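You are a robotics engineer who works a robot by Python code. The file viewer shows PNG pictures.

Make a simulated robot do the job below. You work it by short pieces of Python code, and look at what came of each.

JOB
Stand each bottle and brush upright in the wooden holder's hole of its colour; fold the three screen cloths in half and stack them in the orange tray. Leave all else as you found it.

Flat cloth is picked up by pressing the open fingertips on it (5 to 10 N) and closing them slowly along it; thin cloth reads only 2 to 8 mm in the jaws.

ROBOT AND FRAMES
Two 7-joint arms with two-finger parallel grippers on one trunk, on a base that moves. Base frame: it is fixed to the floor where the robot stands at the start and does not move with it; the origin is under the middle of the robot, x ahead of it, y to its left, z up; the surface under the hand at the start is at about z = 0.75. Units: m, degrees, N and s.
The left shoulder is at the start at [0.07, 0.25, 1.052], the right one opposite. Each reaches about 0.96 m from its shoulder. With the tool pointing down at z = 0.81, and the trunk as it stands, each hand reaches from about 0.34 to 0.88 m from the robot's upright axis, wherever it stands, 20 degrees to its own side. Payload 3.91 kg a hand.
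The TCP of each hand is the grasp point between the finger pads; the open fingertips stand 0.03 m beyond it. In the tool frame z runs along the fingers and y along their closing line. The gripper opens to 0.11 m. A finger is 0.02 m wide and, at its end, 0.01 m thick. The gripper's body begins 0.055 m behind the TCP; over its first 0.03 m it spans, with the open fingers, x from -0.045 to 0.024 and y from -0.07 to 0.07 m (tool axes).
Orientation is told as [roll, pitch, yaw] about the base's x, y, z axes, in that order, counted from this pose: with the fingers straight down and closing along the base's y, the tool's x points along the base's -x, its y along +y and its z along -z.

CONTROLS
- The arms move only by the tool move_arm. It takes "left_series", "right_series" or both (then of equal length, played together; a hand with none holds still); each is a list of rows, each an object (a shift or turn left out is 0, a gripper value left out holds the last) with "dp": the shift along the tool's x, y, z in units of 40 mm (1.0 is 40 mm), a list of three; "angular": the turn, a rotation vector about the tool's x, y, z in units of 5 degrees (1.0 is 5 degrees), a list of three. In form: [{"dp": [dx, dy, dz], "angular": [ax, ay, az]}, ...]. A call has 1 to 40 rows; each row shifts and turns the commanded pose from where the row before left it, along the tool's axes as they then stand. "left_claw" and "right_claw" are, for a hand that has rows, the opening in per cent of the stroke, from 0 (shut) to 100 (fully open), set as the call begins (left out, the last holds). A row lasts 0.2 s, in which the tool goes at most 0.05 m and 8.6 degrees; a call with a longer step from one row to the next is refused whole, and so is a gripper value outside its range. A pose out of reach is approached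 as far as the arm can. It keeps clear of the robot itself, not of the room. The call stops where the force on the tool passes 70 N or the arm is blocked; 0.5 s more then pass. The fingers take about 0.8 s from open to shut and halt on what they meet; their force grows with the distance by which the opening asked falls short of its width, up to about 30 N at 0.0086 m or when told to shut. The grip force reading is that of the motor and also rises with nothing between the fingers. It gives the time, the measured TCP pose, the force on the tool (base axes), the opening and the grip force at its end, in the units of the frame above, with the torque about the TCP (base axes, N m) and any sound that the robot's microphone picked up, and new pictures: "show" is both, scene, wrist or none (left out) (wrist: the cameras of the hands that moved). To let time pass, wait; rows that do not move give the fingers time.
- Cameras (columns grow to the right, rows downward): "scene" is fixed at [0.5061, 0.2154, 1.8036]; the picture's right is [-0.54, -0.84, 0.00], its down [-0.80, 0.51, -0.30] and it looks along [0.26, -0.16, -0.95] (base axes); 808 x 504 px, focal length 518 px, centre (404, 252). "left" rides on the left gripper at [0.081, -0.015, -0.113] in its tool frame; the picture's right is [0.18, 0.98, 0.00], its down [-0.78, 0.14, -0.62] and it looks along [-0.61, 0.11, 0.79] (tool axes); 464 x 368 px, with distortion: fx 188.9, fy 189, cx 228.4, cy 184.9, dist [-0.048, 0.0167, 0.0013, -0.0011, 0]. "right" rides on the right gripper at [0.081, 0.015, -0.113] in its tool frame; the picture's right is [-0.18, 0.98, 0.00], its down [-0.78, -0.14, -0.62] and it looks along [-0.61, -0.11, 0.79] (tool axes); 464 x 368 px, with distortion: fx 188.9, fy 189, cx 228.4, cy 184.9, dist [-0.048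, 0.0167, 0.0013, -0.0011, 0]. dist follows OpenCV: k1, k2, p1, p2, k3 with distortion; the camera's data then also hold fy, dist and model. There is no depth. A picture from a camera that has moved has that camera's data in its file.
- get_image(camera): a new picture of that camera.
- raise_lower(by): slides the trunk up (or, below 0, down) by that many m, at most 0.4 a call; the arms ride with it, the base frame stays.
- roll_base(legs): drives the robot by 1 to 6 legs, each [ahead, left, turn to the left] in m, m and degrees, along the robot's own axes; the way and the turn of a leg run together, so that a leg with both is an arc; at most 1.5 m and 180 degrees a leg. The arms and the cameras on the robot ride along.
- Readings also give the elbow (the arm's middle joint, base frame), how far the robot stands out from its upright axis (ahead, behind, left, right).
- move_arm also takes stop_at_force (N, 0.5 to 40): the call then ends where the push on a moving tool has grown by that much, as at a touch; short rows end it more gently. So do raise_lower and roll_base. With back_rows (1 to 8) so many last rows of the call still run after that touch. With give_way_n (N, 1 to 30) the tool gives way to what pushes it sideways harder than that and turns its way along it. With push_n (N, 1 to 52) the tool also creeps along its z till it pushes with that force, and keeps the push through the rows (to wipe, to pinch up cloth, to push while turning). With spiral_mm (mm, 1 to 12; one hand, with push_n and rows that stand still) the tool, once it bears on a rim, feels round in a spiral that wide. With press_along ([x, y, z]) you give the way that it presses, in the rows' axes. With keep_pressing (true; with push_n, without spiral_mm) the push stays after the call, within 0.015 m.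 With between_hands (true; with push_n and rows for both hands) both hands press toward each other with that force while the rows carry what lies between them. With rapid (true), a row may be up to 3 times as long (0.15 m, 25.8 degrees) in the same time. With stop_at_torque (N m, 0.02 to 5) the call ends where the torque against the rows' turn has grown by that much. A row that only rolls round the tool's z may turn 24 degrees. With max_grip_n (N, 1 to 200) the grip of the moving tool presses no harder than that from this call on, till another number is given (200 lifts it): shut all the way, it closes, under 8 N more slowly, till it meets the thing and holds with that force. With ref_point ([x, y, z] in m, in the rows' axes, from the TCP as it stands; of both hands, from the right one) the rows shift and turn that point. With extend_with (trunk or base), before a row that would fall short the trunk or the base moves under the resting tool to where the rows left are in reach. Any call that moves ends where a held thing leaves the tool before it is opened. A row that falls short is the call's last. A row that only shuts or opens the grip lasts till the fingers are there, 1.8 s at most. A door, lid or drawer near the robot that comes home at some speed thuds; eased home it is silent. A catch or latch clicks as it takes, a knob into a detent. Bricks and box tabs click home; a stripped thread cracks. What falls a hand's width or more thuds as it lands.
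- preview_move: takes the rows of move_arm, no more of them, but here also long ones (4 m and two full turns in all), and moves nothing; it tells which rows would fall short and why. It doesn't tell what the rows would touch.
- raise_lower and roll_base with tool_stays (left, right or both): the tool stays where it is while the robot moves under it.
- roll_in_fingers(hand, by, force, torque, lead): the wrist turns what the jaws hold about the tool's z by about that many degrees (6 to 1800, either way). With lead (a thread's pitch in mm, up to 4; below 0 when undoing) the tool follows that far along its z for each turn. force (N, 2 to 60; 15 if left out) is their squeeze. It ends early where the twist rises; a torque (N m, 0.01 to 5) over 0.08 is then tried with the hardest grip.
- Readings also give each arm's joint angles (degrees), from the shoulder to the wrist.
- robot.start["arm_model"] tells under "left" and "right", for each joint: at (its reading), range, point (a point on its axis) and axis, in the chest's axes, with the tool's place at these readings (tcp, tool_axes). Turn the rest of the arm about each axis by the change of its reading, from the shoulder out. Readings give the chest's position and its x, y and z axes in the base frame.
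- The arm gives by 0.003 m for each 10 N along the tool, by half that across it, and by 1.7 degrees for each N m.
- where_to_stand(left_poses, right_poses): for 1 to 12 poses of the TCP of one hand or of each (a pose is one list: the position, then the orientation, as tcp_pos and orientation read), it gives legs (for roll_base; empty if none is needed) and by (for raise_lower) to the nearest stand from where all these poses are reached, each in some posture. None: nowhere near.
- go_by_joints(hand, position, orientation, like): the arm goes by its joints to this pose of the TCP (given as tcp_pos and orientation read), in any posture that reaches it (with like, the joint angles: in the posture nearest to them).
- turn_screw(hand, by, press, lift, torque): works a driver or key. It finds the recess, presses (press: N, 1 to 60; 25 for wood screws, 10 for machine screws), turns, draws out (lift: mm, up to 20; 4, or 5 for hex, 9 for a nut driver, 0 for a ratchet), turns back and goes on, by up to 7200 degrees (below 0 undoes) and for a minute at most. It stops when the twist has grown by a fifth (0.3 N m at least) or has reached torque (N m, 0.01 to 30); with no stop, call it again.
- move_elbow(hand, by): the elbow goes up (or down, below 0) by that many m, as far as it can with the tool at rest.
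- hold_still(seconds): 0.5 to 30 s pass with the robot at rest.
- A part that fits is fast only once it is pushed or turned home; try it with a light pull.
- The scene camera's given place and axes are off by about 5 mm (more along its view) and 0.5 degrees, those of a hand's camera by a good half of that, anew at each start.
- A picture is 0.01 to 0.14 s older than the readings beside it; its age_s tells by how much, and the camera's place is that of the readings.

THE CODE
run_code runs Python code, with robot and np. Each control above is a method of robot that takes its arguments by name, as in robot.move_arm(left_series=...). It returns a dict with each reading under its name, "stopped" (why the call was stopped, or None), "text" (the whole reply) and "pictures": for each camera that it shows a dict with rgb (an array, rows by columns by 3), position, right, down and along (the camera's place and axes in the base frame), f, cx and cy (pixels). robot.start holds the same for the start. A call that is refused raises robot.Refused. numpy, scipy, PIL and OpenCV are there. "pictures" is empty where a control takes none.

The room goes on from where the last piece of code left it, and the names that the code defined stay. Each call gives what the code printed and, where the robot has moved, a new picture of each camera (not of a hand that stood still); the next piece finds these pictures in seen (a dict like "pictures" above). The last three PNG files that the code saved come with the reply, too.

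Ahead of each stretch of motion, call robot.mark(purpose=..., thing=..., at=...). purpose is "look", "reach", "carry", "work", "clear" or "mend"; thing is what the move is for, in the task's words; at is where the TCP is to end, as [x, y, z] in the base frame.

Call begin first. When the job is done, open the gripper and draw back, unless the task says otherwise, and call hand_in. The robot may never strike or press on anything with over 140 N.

Request:
begin()

```text
The code runs in /workdir/runs/start0.
time_s: 0.0
left_tcp_pos: [0.5709, 0.1554, 0.9482]
left_orientation: [0.0, -0.3, 0.2]
left_wrist_force: [0.0, 0.0, 0.0]
left_moment: [0.0, 0.0, 0.0]
left_gripper_width: 0.1098
left_grasp_force: 0.0
left_joint angles: [97.1, 38.1, -86.1, 102.8, 96.9, -96.6, 65.5]
left_elbow: [0.3941, 0.4811, 1.0938]
right_tcp_pos: [0.4429, -0.2325, 1.0047]
right_orientation: [-0.3, 0.2, 0.3]
right_wrist_force: [0.0, 0.0, 0.0]
right_moment: [0.0, 0.0, 0.0]
right_gripper_width: 0.1098
right_grasp_force: 0.1
right_joint angles: [110.8, 55.5, -89.2, 124.1, -70.2, 98.3, -110.1]
right_elbow: [0.2969, -0.5681, 1.1379]
trunk travel left (down, up): [-0.487, 0.453]
robot x, y, heading: [-0.0009, 0.0005, -0.0]
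stands out: [0.62, 0.29, 0.55, 0.64]
chest position: [0.0041, -0.0004, 1.0514]
chest axes: [[1.0, 0.0, -0.0038], [0.0, 1.0, 0.0004], [0.0038, -0.0004, 1.0]]
at 0 s; pictures: scene, right, left
```

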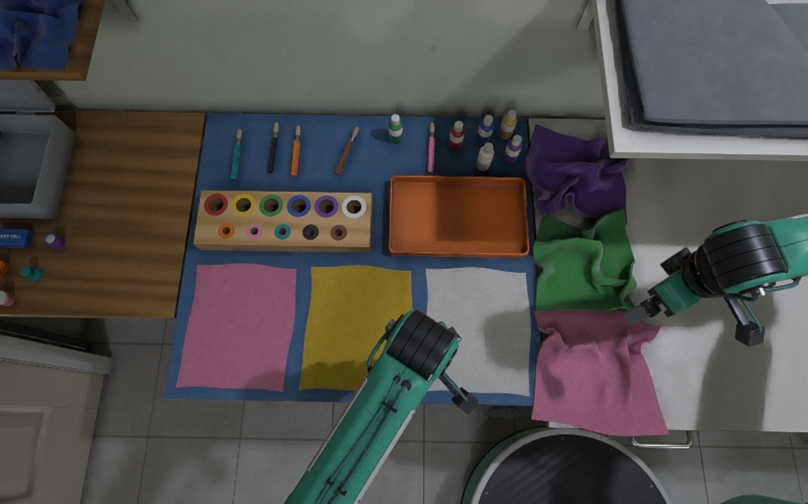

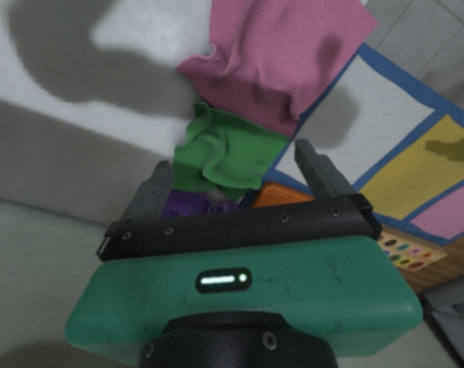

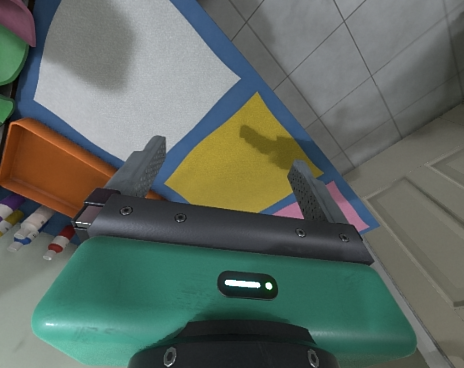

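```python
import numpy as np, cv2, json
from PIL import Image
S=robot.start
print(S.keys())
for k,p in S['pictures'].items():
    print(k,{a:b for a,b in p.items() if a!='rgb'})
print(S['arm_model'])
im=S['pictures']['scene']['rgb']
def crop(im,x0,y0,x1,y1,s,name):
    c=Image.fromarray(im[y0:y1,x0:x1]).resize(((x1-x0)*s,(y1-y0)*s),Image.BICUBIC)
    c.save(name)
crop(im,180,100,400,270,6,'a.png')
crop(im,370,100,590,270,6,'b.png')
crop(im,150,240,680,450,3,'c.png')
```

```text
dict_keys(['stopped', 'text', 'time_s', 'left_tcp_pos', 'left_orientation', 'left_wrist_force', 'left_moment', 'left_gripper_width', 'left_grasp_force', 'left_joint angles', 'left_elbow', 'right_tcp_pos', 'right_orientation', 'right_wrist_force', 'right_moment', 'right_gripper_width', 'right_grasp_force', 'right_joint angles', 'right_elbow', 'trunk travel left (down, up)', 'robot x, y, heading', 'stands out', 'chest position', 'chest axes', 'pictures', 'arm_model'])
scene {'position': array([0.5061, 0.2154, 1.8036]), 'right': array([-0.5361, -0.8442,  0.    ]), 'down': array([-0.8045,  0.5109, -0.3028]), 'along': array([ 0.2556, -0.1623, -0.9531]), 'f': 517.5, 'cx': 404.0, 'cy': 252.0, 'age_s': 0.058}
right {'position': array([ 0.3626, -0.2181,  1.1181]), 'right': array([ 0.173 ,  0.9849, -0.0067]), 'down': array([ 0.7782, -0.1325,  0.6139]), 'along': array([ 0.6037, -0.1115, -0.7893]), 'f': 188.9, 'cx': 228.4, 'cy': 184.9, 'fy': 189.0, 'dist': array([-0.048 ,  0.0167,  0.0013, -0.0011,  0.    ]), 'model': 'radial', 'age_s': 0.049}
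left {'position': array([0.4901, 0.1403, 1.0603]), 'right': array([-0.182 ,  0.9833, -0.0021]), 'down': array([0.7721, 0.1442, 0.619 ]), 'along': array([ 0.609 ,  0.111 , -0.7854]), 'f': 188.9, 'cx': 228.4, 'cy': 184.9, 'fy': 189.0, 'dist': array([-0.048 ,  0.0167,  0.0013, -0.0011,  0.    ]), 'model': 'radial', 'age_s': 0.051}
{'left': {'at': [97.13, 38.08, -86.06, 102.8, 96.92, -96.59, 65.49], 'range': [[-66.0, 170.0], [-23.0, 147.0], [-147.0, 147.0], [2.0, 144.0], [-164.0, 164.0], [-115.0, 115.0], [-172.0, 172.0]], 'point': [[0.066, 0.1748, 0.0005], [0.066, 0.2504, 0.0005], [0.1597, 0.3244, 0.0125], [0.3903, 0.4814, 0.0436], [0.4572, 0.3831, 0.0605], [0.5613, 0.1561, 0.091], [0.5619, 0.156, 0.036]], 'axis': [[0.0, -1.0, 0.0004], [-0.1278, 0.0004, 0.9918], [-0.7807, -0.6169, -0.1004], [0.1695, -0.0544, -0.984], [-0.4136, 0.9024, -0.1211], [-0.9084, -0.4179, -0.011], [-0.0127, 0.0013, 0.9999]], 'slides': [False, False, False, False, False, False, False], 'tcp': [0.5637, 0.1559, -0.099], 'tool_axes': [[-0.9999, -0.0034, -0.0127], [-0.0034, 1.0, -0.0013], [0.0127, -0.0013, -0.9999]]}, 'right': {'at': [110.78, 55.47, -89.2, 124.13, -70.23, 98.34, -110.13], 'range': [[-66.0, 170.0], [-23.0, 147.0], [-147.0, 147.0], [2.0, 144.0], [-164.0, 164.0], [-115.0, 115.0], [-172.0, 172.0]], 'point': [[0.066, -0.174, 0.0006], [0.066, -0.2496, 0.0007], [0.1295, -0.3485, 0.0251], [0.293, -0.5678, 0.0882], [0.3501, -0.4648, 0.1117], [0.4345, -0.2304, 0.1471], [0.4347, -0.2307, 0.0921]], 'axis': [[0.0, -1.0, 0.0004], [0.3583, -0.0004, -0.9336], [0.5292, -0.8238, 0.2034], [-0.3689, -0.0075, 0.9294], [0.3355, 0.9315, 0.1407], [-0.9405, 0.3397, -0.0066], [0.0047, -0.0064, -1.0]], 'slides': [False, False, False, False, False, False, False], 'tcp': [0.4354, -0.2316, -0.0429], 'tool_axes': [[-1.0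, -0.0048, -0.0046], [-0.0047, 1.0, -0.0064], [0.0047, -0.0064, -1.0]]}}
at 0 s; pictures: a.png, b.png, c.png
```

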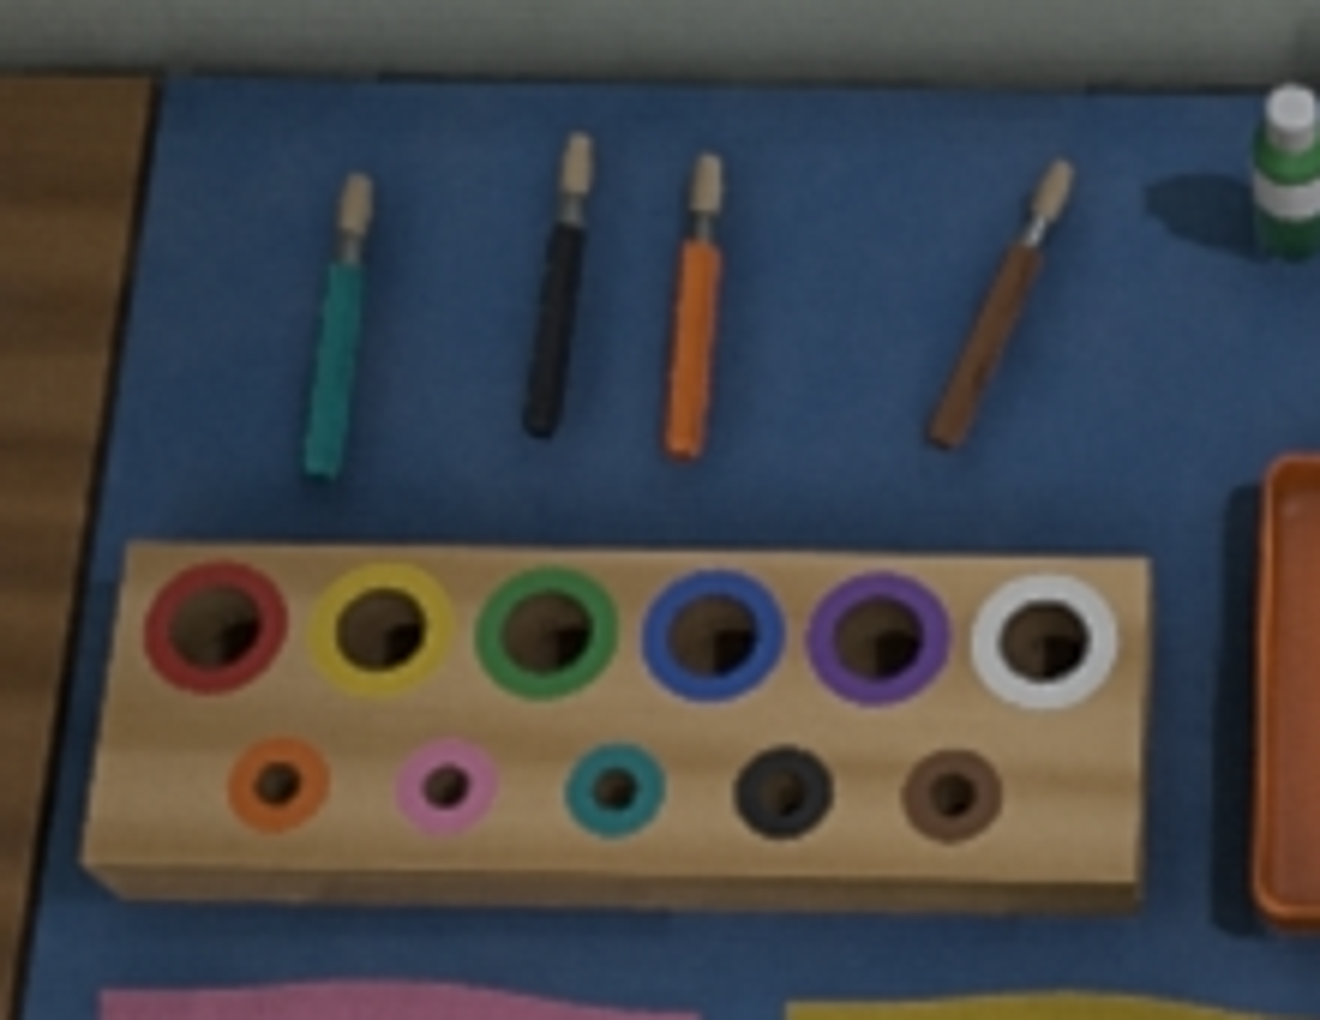

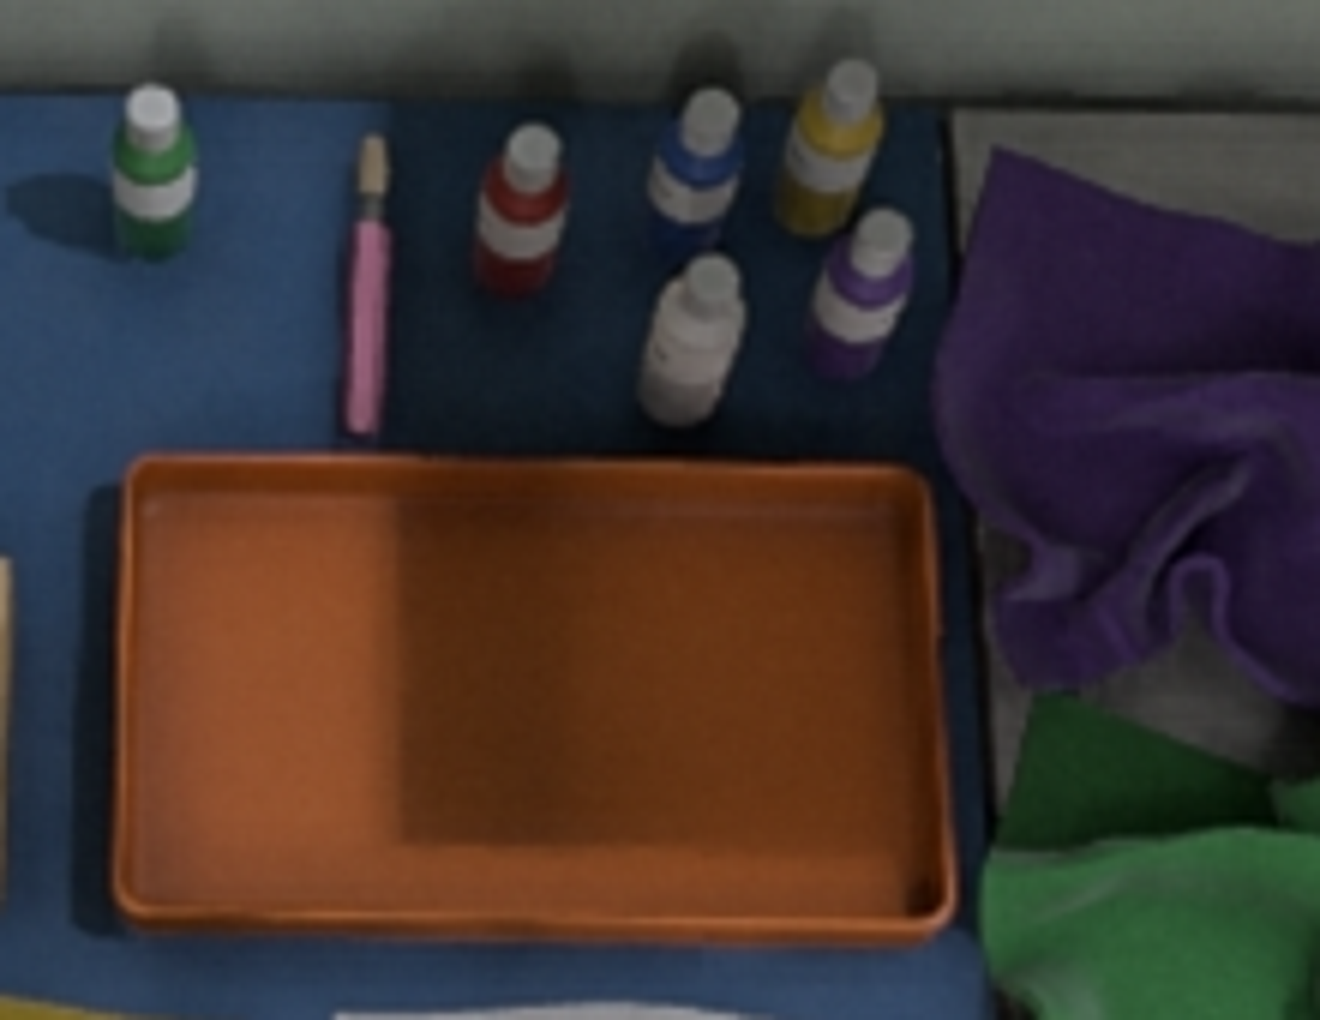

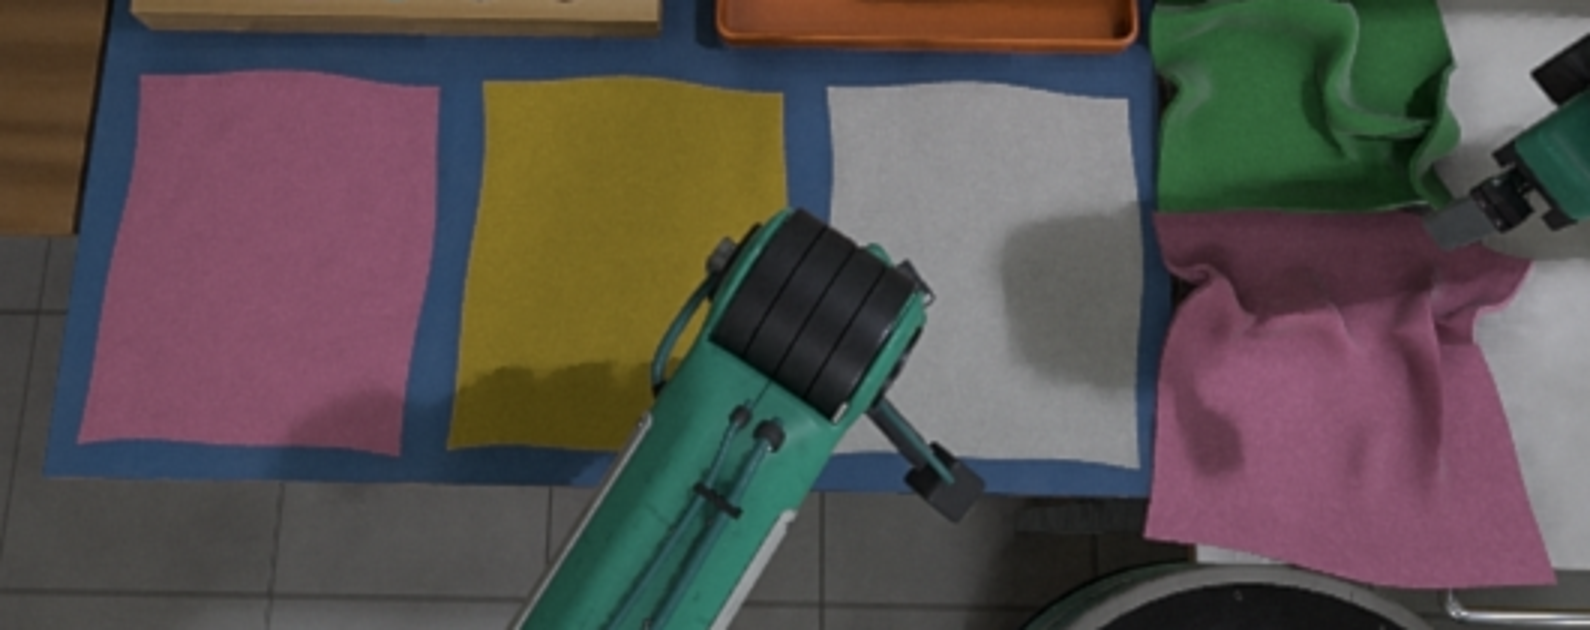

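```python
from scipy.spatial.transform import Rotation as Rot
SC=S['pictures']['scene']
def ray(c,u,v):
    if 'dist' in c and c.get('dist') is not None:
        K=np.array([[c['f'],0,c['cx']],[0,c.get('fy',c['f']),c['cy']],[0,0,1.]])
        x,y=cv2.undistortPointsIter(np.array([[[u,v]]],float),K,np.array(c['dist'],float),None,None,(3,50,1e-9))[0,0]
    else:
        x,y=(u-c['cx'])/c['f'],(v-c['cy'])/c['f']
    d=np.array(c['along'])+x*np.array(c['right'])+y*np.array(c['down'])
    return np.array(c['position'],float),d/np.linalg.norm(d)
def bp(c,u,v,z):
    o,d=ray(c,u,v); return o+d*(z-o[2])/d[2]
def proj(c,P):
    P=np.atleast_2d(np.array(P,float))-c['position']
    X=np.stack([P@c['right'],P@c['down'],P@c['along']],1)
    x=X[:,0]/X[:,2];y=X[:,1]/X[:,2]
    if 'dist' in c and c.get('dist') is not None:
        k1,k2,p1,p2,k3=c['dist'];r2=x*x+y*y
        f=1+k1*r2+k2*r2*r2+k3*r2**3
        x,y=x*f+2*p1*x*y+p2*(r2+2*x*x),y*f+p1*(r2+2*y*y)+2*p2*x*y
    return np.stack([c['f']*x+c['cx'],c.get('fy',c['f'])*y+c['cy']],1)
# table frame
Uv=np.array([-0.5361,-0.8442,0]);Uv/=np.linalg.norm(Uv);Vv=np.array([-Uv[1],Uv[0],0]);Zv=np.array([0,0,1.])
RT=np.stack([Uv,Vv,Zv],1); OT=np.array([0.5061,0.2154,0])
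def toT(P): return (np.array(P,float)-OT)@RT
def toB(P): return np.array(P,float)@RT.T+OT
np.set_printoptions(precision=4,suppress=True,linewidth=160)
print('robot',toT([0,0,0]),'L',toT(S['left_tcp_pos']),'R',toT(S['right_tcp_pos']))
pts={'tab FL':(165,398),'tab FR':(534,406),'tab BL':(206,113),'tab BR':(527,118),
'pink':(197,265),'pink2':(297,269),'pink3':(283,392),'pink4':(176,387),
'y1':(312,267),'y2':(411,271),'y4':(299,389),'w1':(426,269),'w2':(526,273),'w3':(530,396),
'teal0':(233.5,179.5),'teal1':(239.5,129),'blk0':(270,172.5),'blk1':(276.7,122),'or0':(294,176.5),'or1':(298,125.5),'br0':(337.5,174.5),'br1':(357.5,126.5),'pk0':(430.5,172),'pk1':(432.3,122.5),
'holder bot FL':(201,250),'holder bot FR':(370,252.3),
'tray FL':(390,255),'tray FR':(529,257)}
for k,(u,v) in pts.items(): print(k,toT(bp(SC,u,v,0.75)),bp(SC,u,v,0.75))
def ortho(c,z,u0,u1,v0,v1,res=0.001,im=None):
    us=np.arange(u0,u1,res);vs=np.arange(v1,v0,-res)
    UU,VV=np.meshgrid(us,vs)
    P=toB(np.stack([UU.ravel(),VV.ravel(),np.full(UU.size,z)],1))
    px=proj(c,P).astype(np.float32)
    front=((P-c['position'])@c['along'])>0.02
    px[~front]=-10
    return cv2.remap(c['rgb'] if im is None else im,px[:,0].reshape(UU.shape),px[:,1].reshape(UU.shape),cv2.INTER_CUBIC)
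def grid(o,u0,u1,v0,v1,res,step=0.05):
    o=np.ascontiguousarray(o.copy())
    for u in np.arange(np.ceil(u0/step)*step,u1,step):
        x=int(round((u-u0)/res)); cv2.line(o,(x,0),(x,10),(255,255,0),1); cv2.putText(o,'%.2f'%u,(x-15,22),0,0.35,(255,255,0),1)
        for v in np.arange(np.ceil(v0/step)*step,v1,step):
            y=int(round((v1-v)/res)); cv2.drawMarker(o,(x,y),(255,255,0),0,5)
    for v in np.arange(np.ceil(v0/step)*step,v1,step):
        y=int(round((v1-v)/res)); cv2.putText(o,'%.2f'%v,(2,y+4),0,0.35,(255,255,0),1)
    return o
def gam(im,g=0.7): return (255*(im/255.)**g).astype(np.uint8)
o=ortho(SC,0.75,-0.7,0.9,-0.4,0.8,0.001)
Image.fromarray(grid(gam(o),-0.7,0.9,-0.4,0.8,0.001,0.1)).save('a.png')
Image.fromarray(gam(S['pictures']['left']['rgb'],.9)).resize((1392,1104),Image.BICUBIC).save('b.png')
Image.fromarray(gam(S['pictures']['right']['rgb'],.8)).resize((1392,1104),Image.BICUBIC).save('c.png')
```

```text
robot [ 0.4531 -0.3118  0.    ] L [0.0159 0.0869 0.9482] R [0.412  0.1868 1.0047]
tab FL [-0.4686  0.0344  0.75  ] [0.7863 0.5925 0.75  ]
tab FR [0.2537 0.0194 0.75  ] [ 0.3864 -0.0091  0.75  ]
tab BL [-0.4624  0.6753  0.75  ] [1.3241 0.2438 0.75  ]
tab BR [0.2863 0.6619 0.75  ] [ 0.9114 -0.3811  0.75  ]
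pink [-0.4387  0.3058  0.75  ] [0.9994 0.4218 0.75  ]
pink2 [-0.2262  0.297   0.75  ] [0.8781 0.2472 0.75  ]
pink3 [-0.238   0.0458  0.75  ] [0.6723 0.3918 0.75  ]
pink4 [-0.4498  0.0553  0.75  ] [0.7939 0.5655 0.75  ]
y1 [-0.1948  0.3014  0.75  ] [0.8649 0.2182 0.75  ]
y2 [0.0148 0.2926 0.75  ] [0.7452 0.0461 0.75  ]
y4 [-0.2069  0.0515  0.75  ] [0.6605 0.3625 0.75  ]
w1 [0.0465 0.297  0.75  ] [0.7319 0.0169 0.75  ]
w2 [0.2573 0.2882 0.75  ] [ 0.6115 -0.1563  0.75  ]
w3 [0.2473 0.0382 0.75  ] [ 0.4058 -0.0138  0.75  ]
teal0 [-0.3812  0.5048  0.75  ] [1.1366 0.2666 0.75  ]
teal1 [-0.3801  0.6329  0.75  ] [1.2441 0.197  0.75  ]
blk0 [-0.301  0.522  0.75 ] [1.1081 0.1896 0.75  ]
blk1 [-0.2955  0.6513  0.75  ] [1.2144 0.1157 0.75  ]
or0 [-0.2464  0.5121  0.75  ] [1.0705 0.1489 0.75  ]
or1 [-0.2455  0.6421  0.75  ] [1.1797 0.0784 0.75  ]
br0 [-0.1492  0.5171  0.75  ] [1.0226 0.0641 0.75  ]
br1 [-0.1076  0.6395  0.75  ] [ 1.1036 -0.0365  0.75  ]
pk0 [0.0595 0.5233 0.75  ] [ 0.9159 -0.1154  0.75  ]
pk1 [0.0657 0.65   0.75  ] [ 1.0196 -0.1885  0.75  ]
holder bot FL [-0.4342  0.3392  0.75  ] [1.0252 0.4001 0.75  ]
holder bot FR [-0.0726  0.334   0.75  ] [0.827  0.0976 0.75  ]
tray FL [-0.0299  0.328   0.75  ] [0.799  0.0648 0.75  ]
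tray FR [0.2662 0.3235 0.75  ] [ 0.6365 -0.1827  0.75  ]
at 0 s; pictures: a.png, b.png, c.png
```

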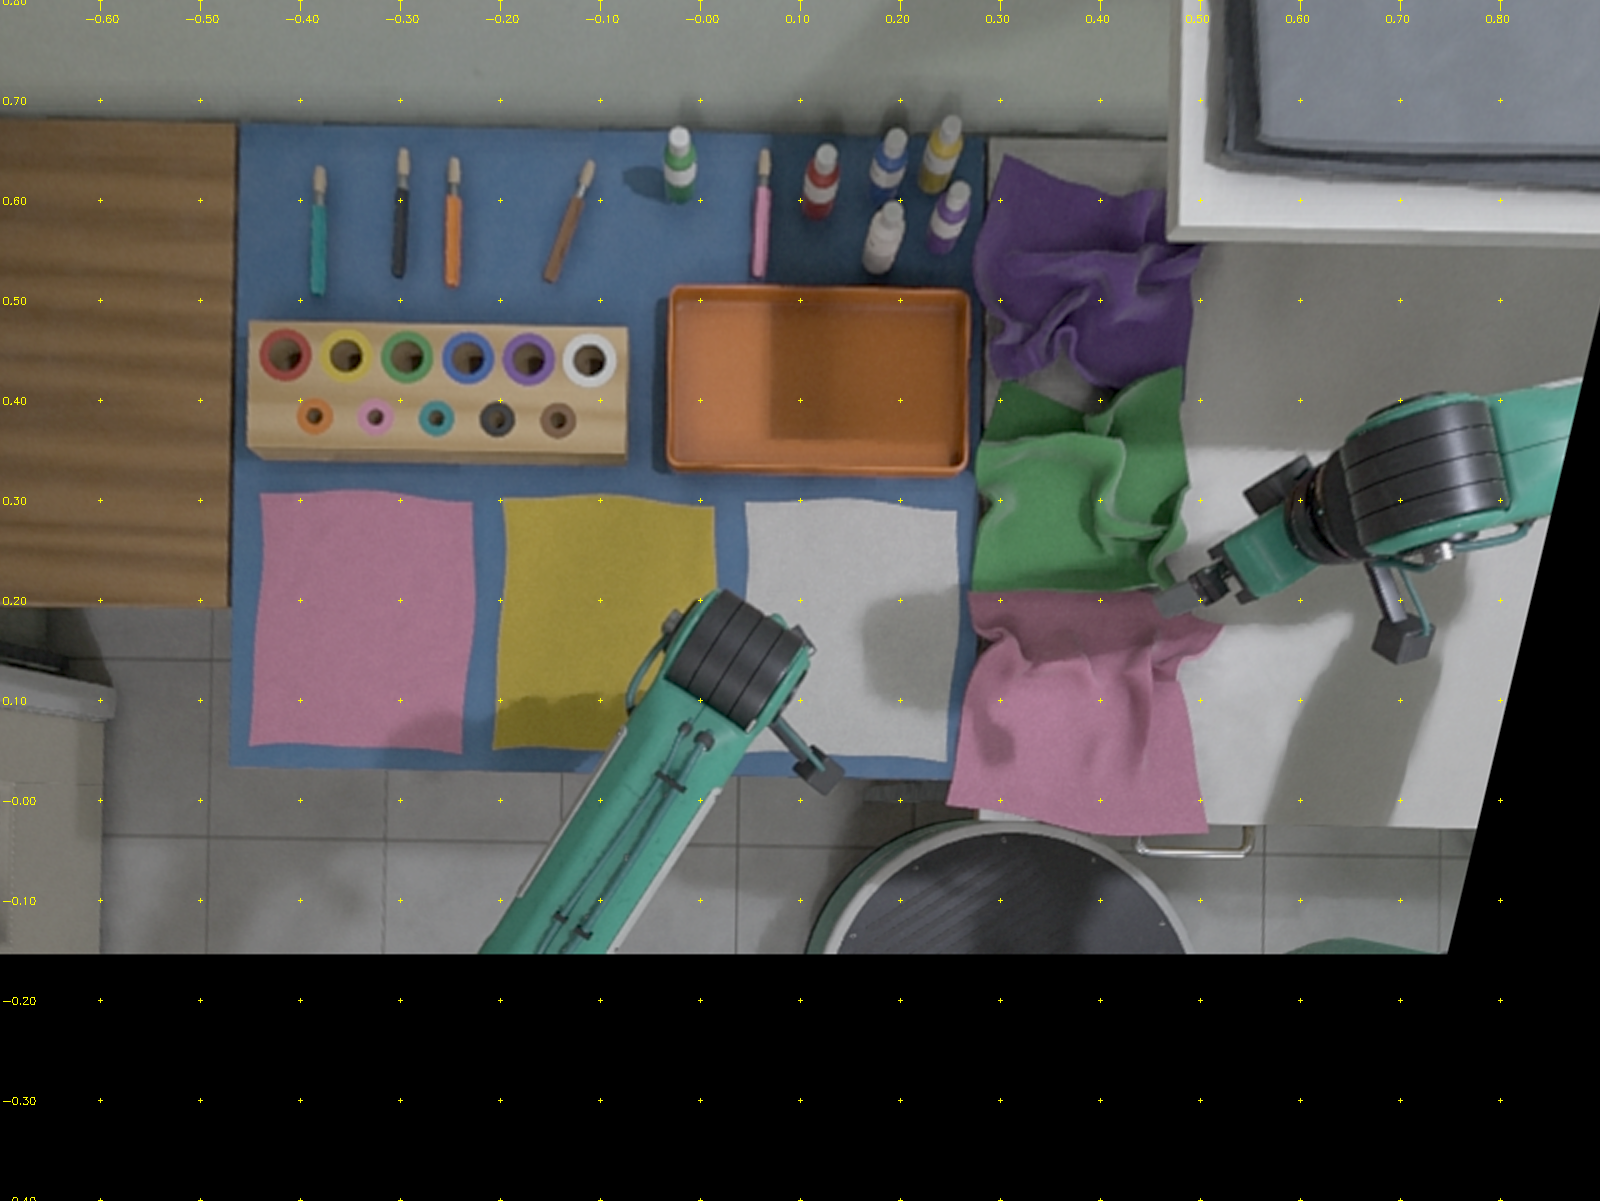

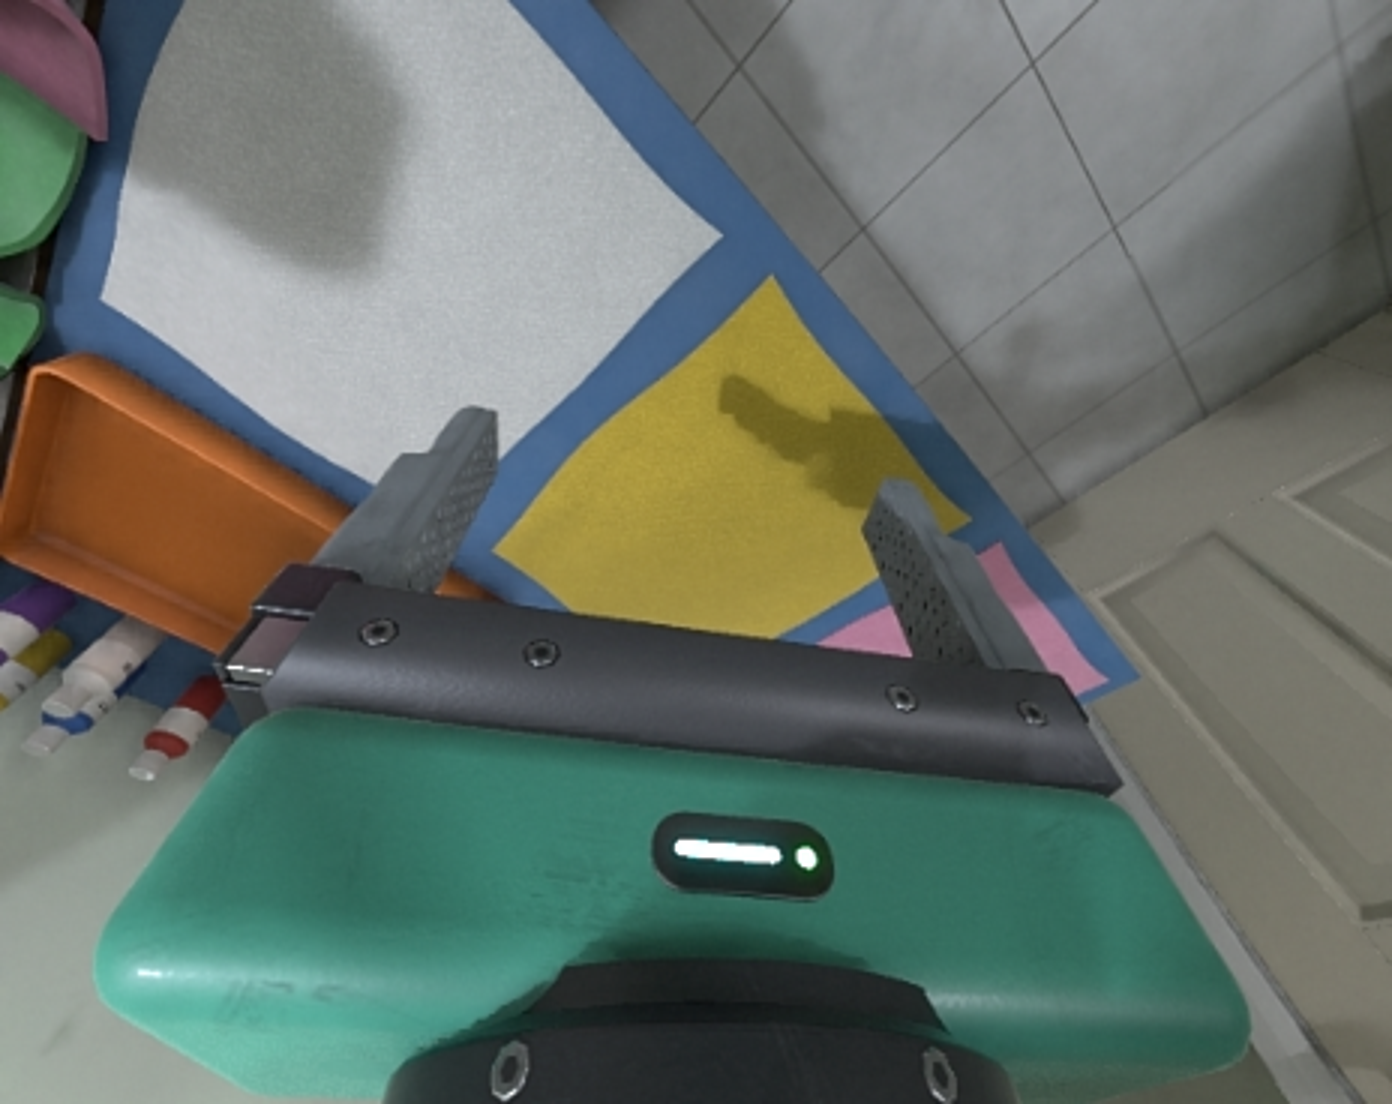

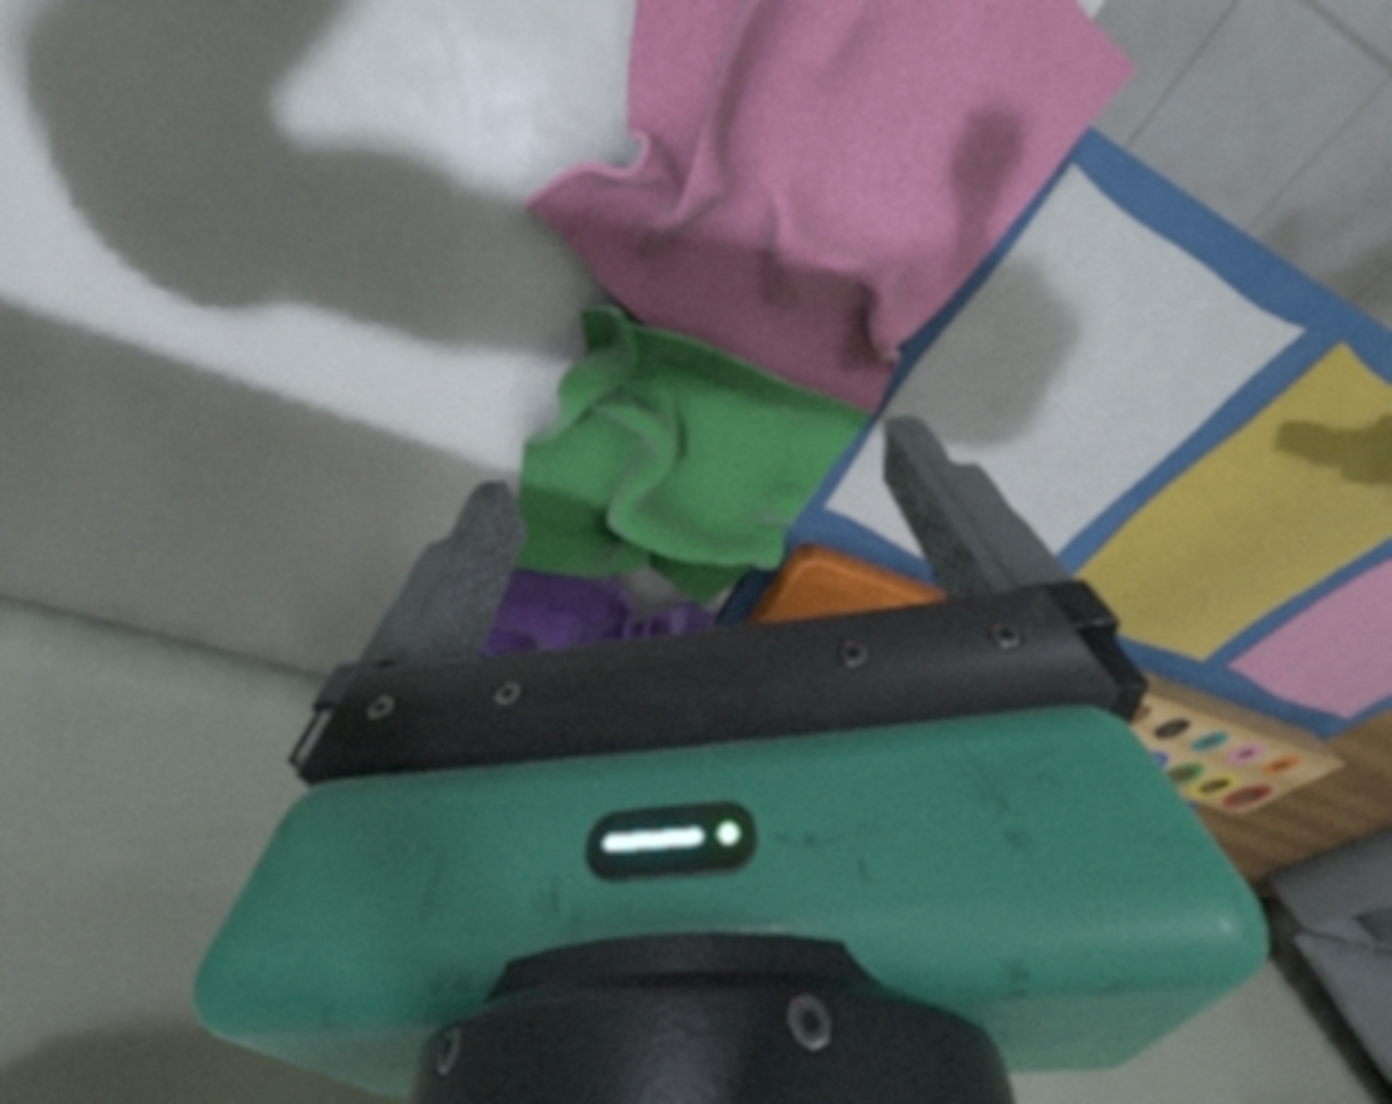

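```python
def Rof(o): # orientation -> tool axes in base
    return Rot.from_euler('xyz',o,degrees=True).as_matrix()@np.diag([-1,1,-1.])
def oof(R): return Rot.from_matrix(R@np.diag([-1,1,-1.])).as_euler('xyz',degrees=True)
for h in ['left','right']:
    R=Rof(S[h+'_orientation']);p=np.array(S[h+'_tcp_pos'])
    print(h,R.T@(S['pictures'][h]['position']-p), R.T@S['pictures'][h]['right'],R.T@S['pictures'][h]['down'],R.T@S['pictures'][h]['along'])
def overlay(c,x0,y0,x1,y1,s,pts=[],lines=[],g=0.7):
    o=np.array(Image.fromarray(gam(c['rgb'],g)[y0:y1,x0:x1]).resize(((x1-x0)*s,(y1-y0)*s),Image.BICUBIC))
    f=lambda P:((proj(c,P)-[x0,y0]+0.5)*s-0.5)
    for P in pts:
        q=f(P)[0]; cv2.drawMarker(o,(int(round(q[0])),int(round(q[1]))),(255,0,0),0,9)
    for L in lines:
        q=f(L); cv2.polylines(o,[np.round(q*16).astype(np.int32)],False,(255,255,0),1,cv2.LINE_AA,4)
    return Image.fromarray(o)
def circ(C,r,n=(0,0,1)):
    n=np.array(n,float);n/=np.linalg.norm(n);a=np.cross(n,[1,0.3,0.1]);a/=np.linalg.norm(a);b=np.cross(n,a)
    t=np.linspace(0,2*np.pi,60)[:,None]
    return np.array(C)+r*(np.cos(t)*a+np.sin(t)*b)
ch=np.array(S['chest position']);CA=np.array(S['chest axes']).T
J={h:[ch+CA@np.array(p) for p in S['arm_model'][h]['point']] for h in ['left','right']}
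A={h:[CA@np.array(p) for p in S['arm_model'][h]['axis']] for h in ['left','right']}
def cambox(h,w=0.015,l0=0,l1=0.025):
    c=S['pictures'][h];L=[]
    for l in (l0,l1):
        L.append([c['position']-l*c['along']+w*(a*c['right']+b*c['down']) for a,b in [(1,1),(1,-1),(-1,-1),(-1,1),(1,1)]])
    return L
overlay(SC,340,290,500,440,7,[J['left'][5],S['pictures']['left']['position']],[circ(J['left'][5],0.045,A['left'][5]),circ(J['left'][5],0.05)]+cambox('left')).save('a.png')
overlay(SC,615,200,808,360,7,[J['right'][5],S['pictures']['right']['position'],S['right_tcp_pos']],[circ(J['right'][5],0.045,A['right'][5])]+cambox('right')).save('b.png')
overlay(SC,430,380,808,504,4,[],[circ([0,0,z],0.28) for z in (0.1,0.3)]).save('c.png')
for uv in [(578,28),(592,0),(595,0),(610,157),(100,0),(88,80),(135,22)]:
    o,d=ray(SC,*uv);o=toT(o);d=d@RT
    print(uv,'wall',o+d*(0.668-o[1])/d[1],'z1.15',o+d*(1.15-o[2])/d[2])
```

```text
left [ 0.0803 -0.0148 -0.1125] [0.1786 0.9839 0.0012] [-0.7758  0.1415 -0.6149] [-0.6053  0.1089  0.7886]
right [ 0.0806  0.0142 -0.1132] [-0.1782  0.984   0.0009] [-0.7753 -0.1398 -0.6159] [-0.6059 -0.1105  0.7878]
(578, 28) wall [0.314  0.668  1.0359] z1.15 [0.2673 0.5687 1.15  ]
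(592, 0) wall [0.3165 0.668  1.1018] z1.15 [0.2947 0.6221 1.15  ]
(595, 0) wall [0.3215 0.668  1.1018] z1.15 [0.2994 0.6221 1.15  ]
(610, 157) wall [0.5566 0.668  0.5486] z1.15 [0.2899 0.3479 1.15  ]
(100, 0) wall [-0.5117  0.668   1.1018] z1.15 [-0.4766  0.6221  1.15  ]
(88, 80) wall [-0.6584  0.668   0.8844] z1.15 [-0.4682  0.475   1.15  ]
(135, 22) wall [-0.4781  0.668   1.0508] z1.15 [-0.4151  0.58    1.15  ]
at 0 s; pictures: a.png, b.png, c.png
```

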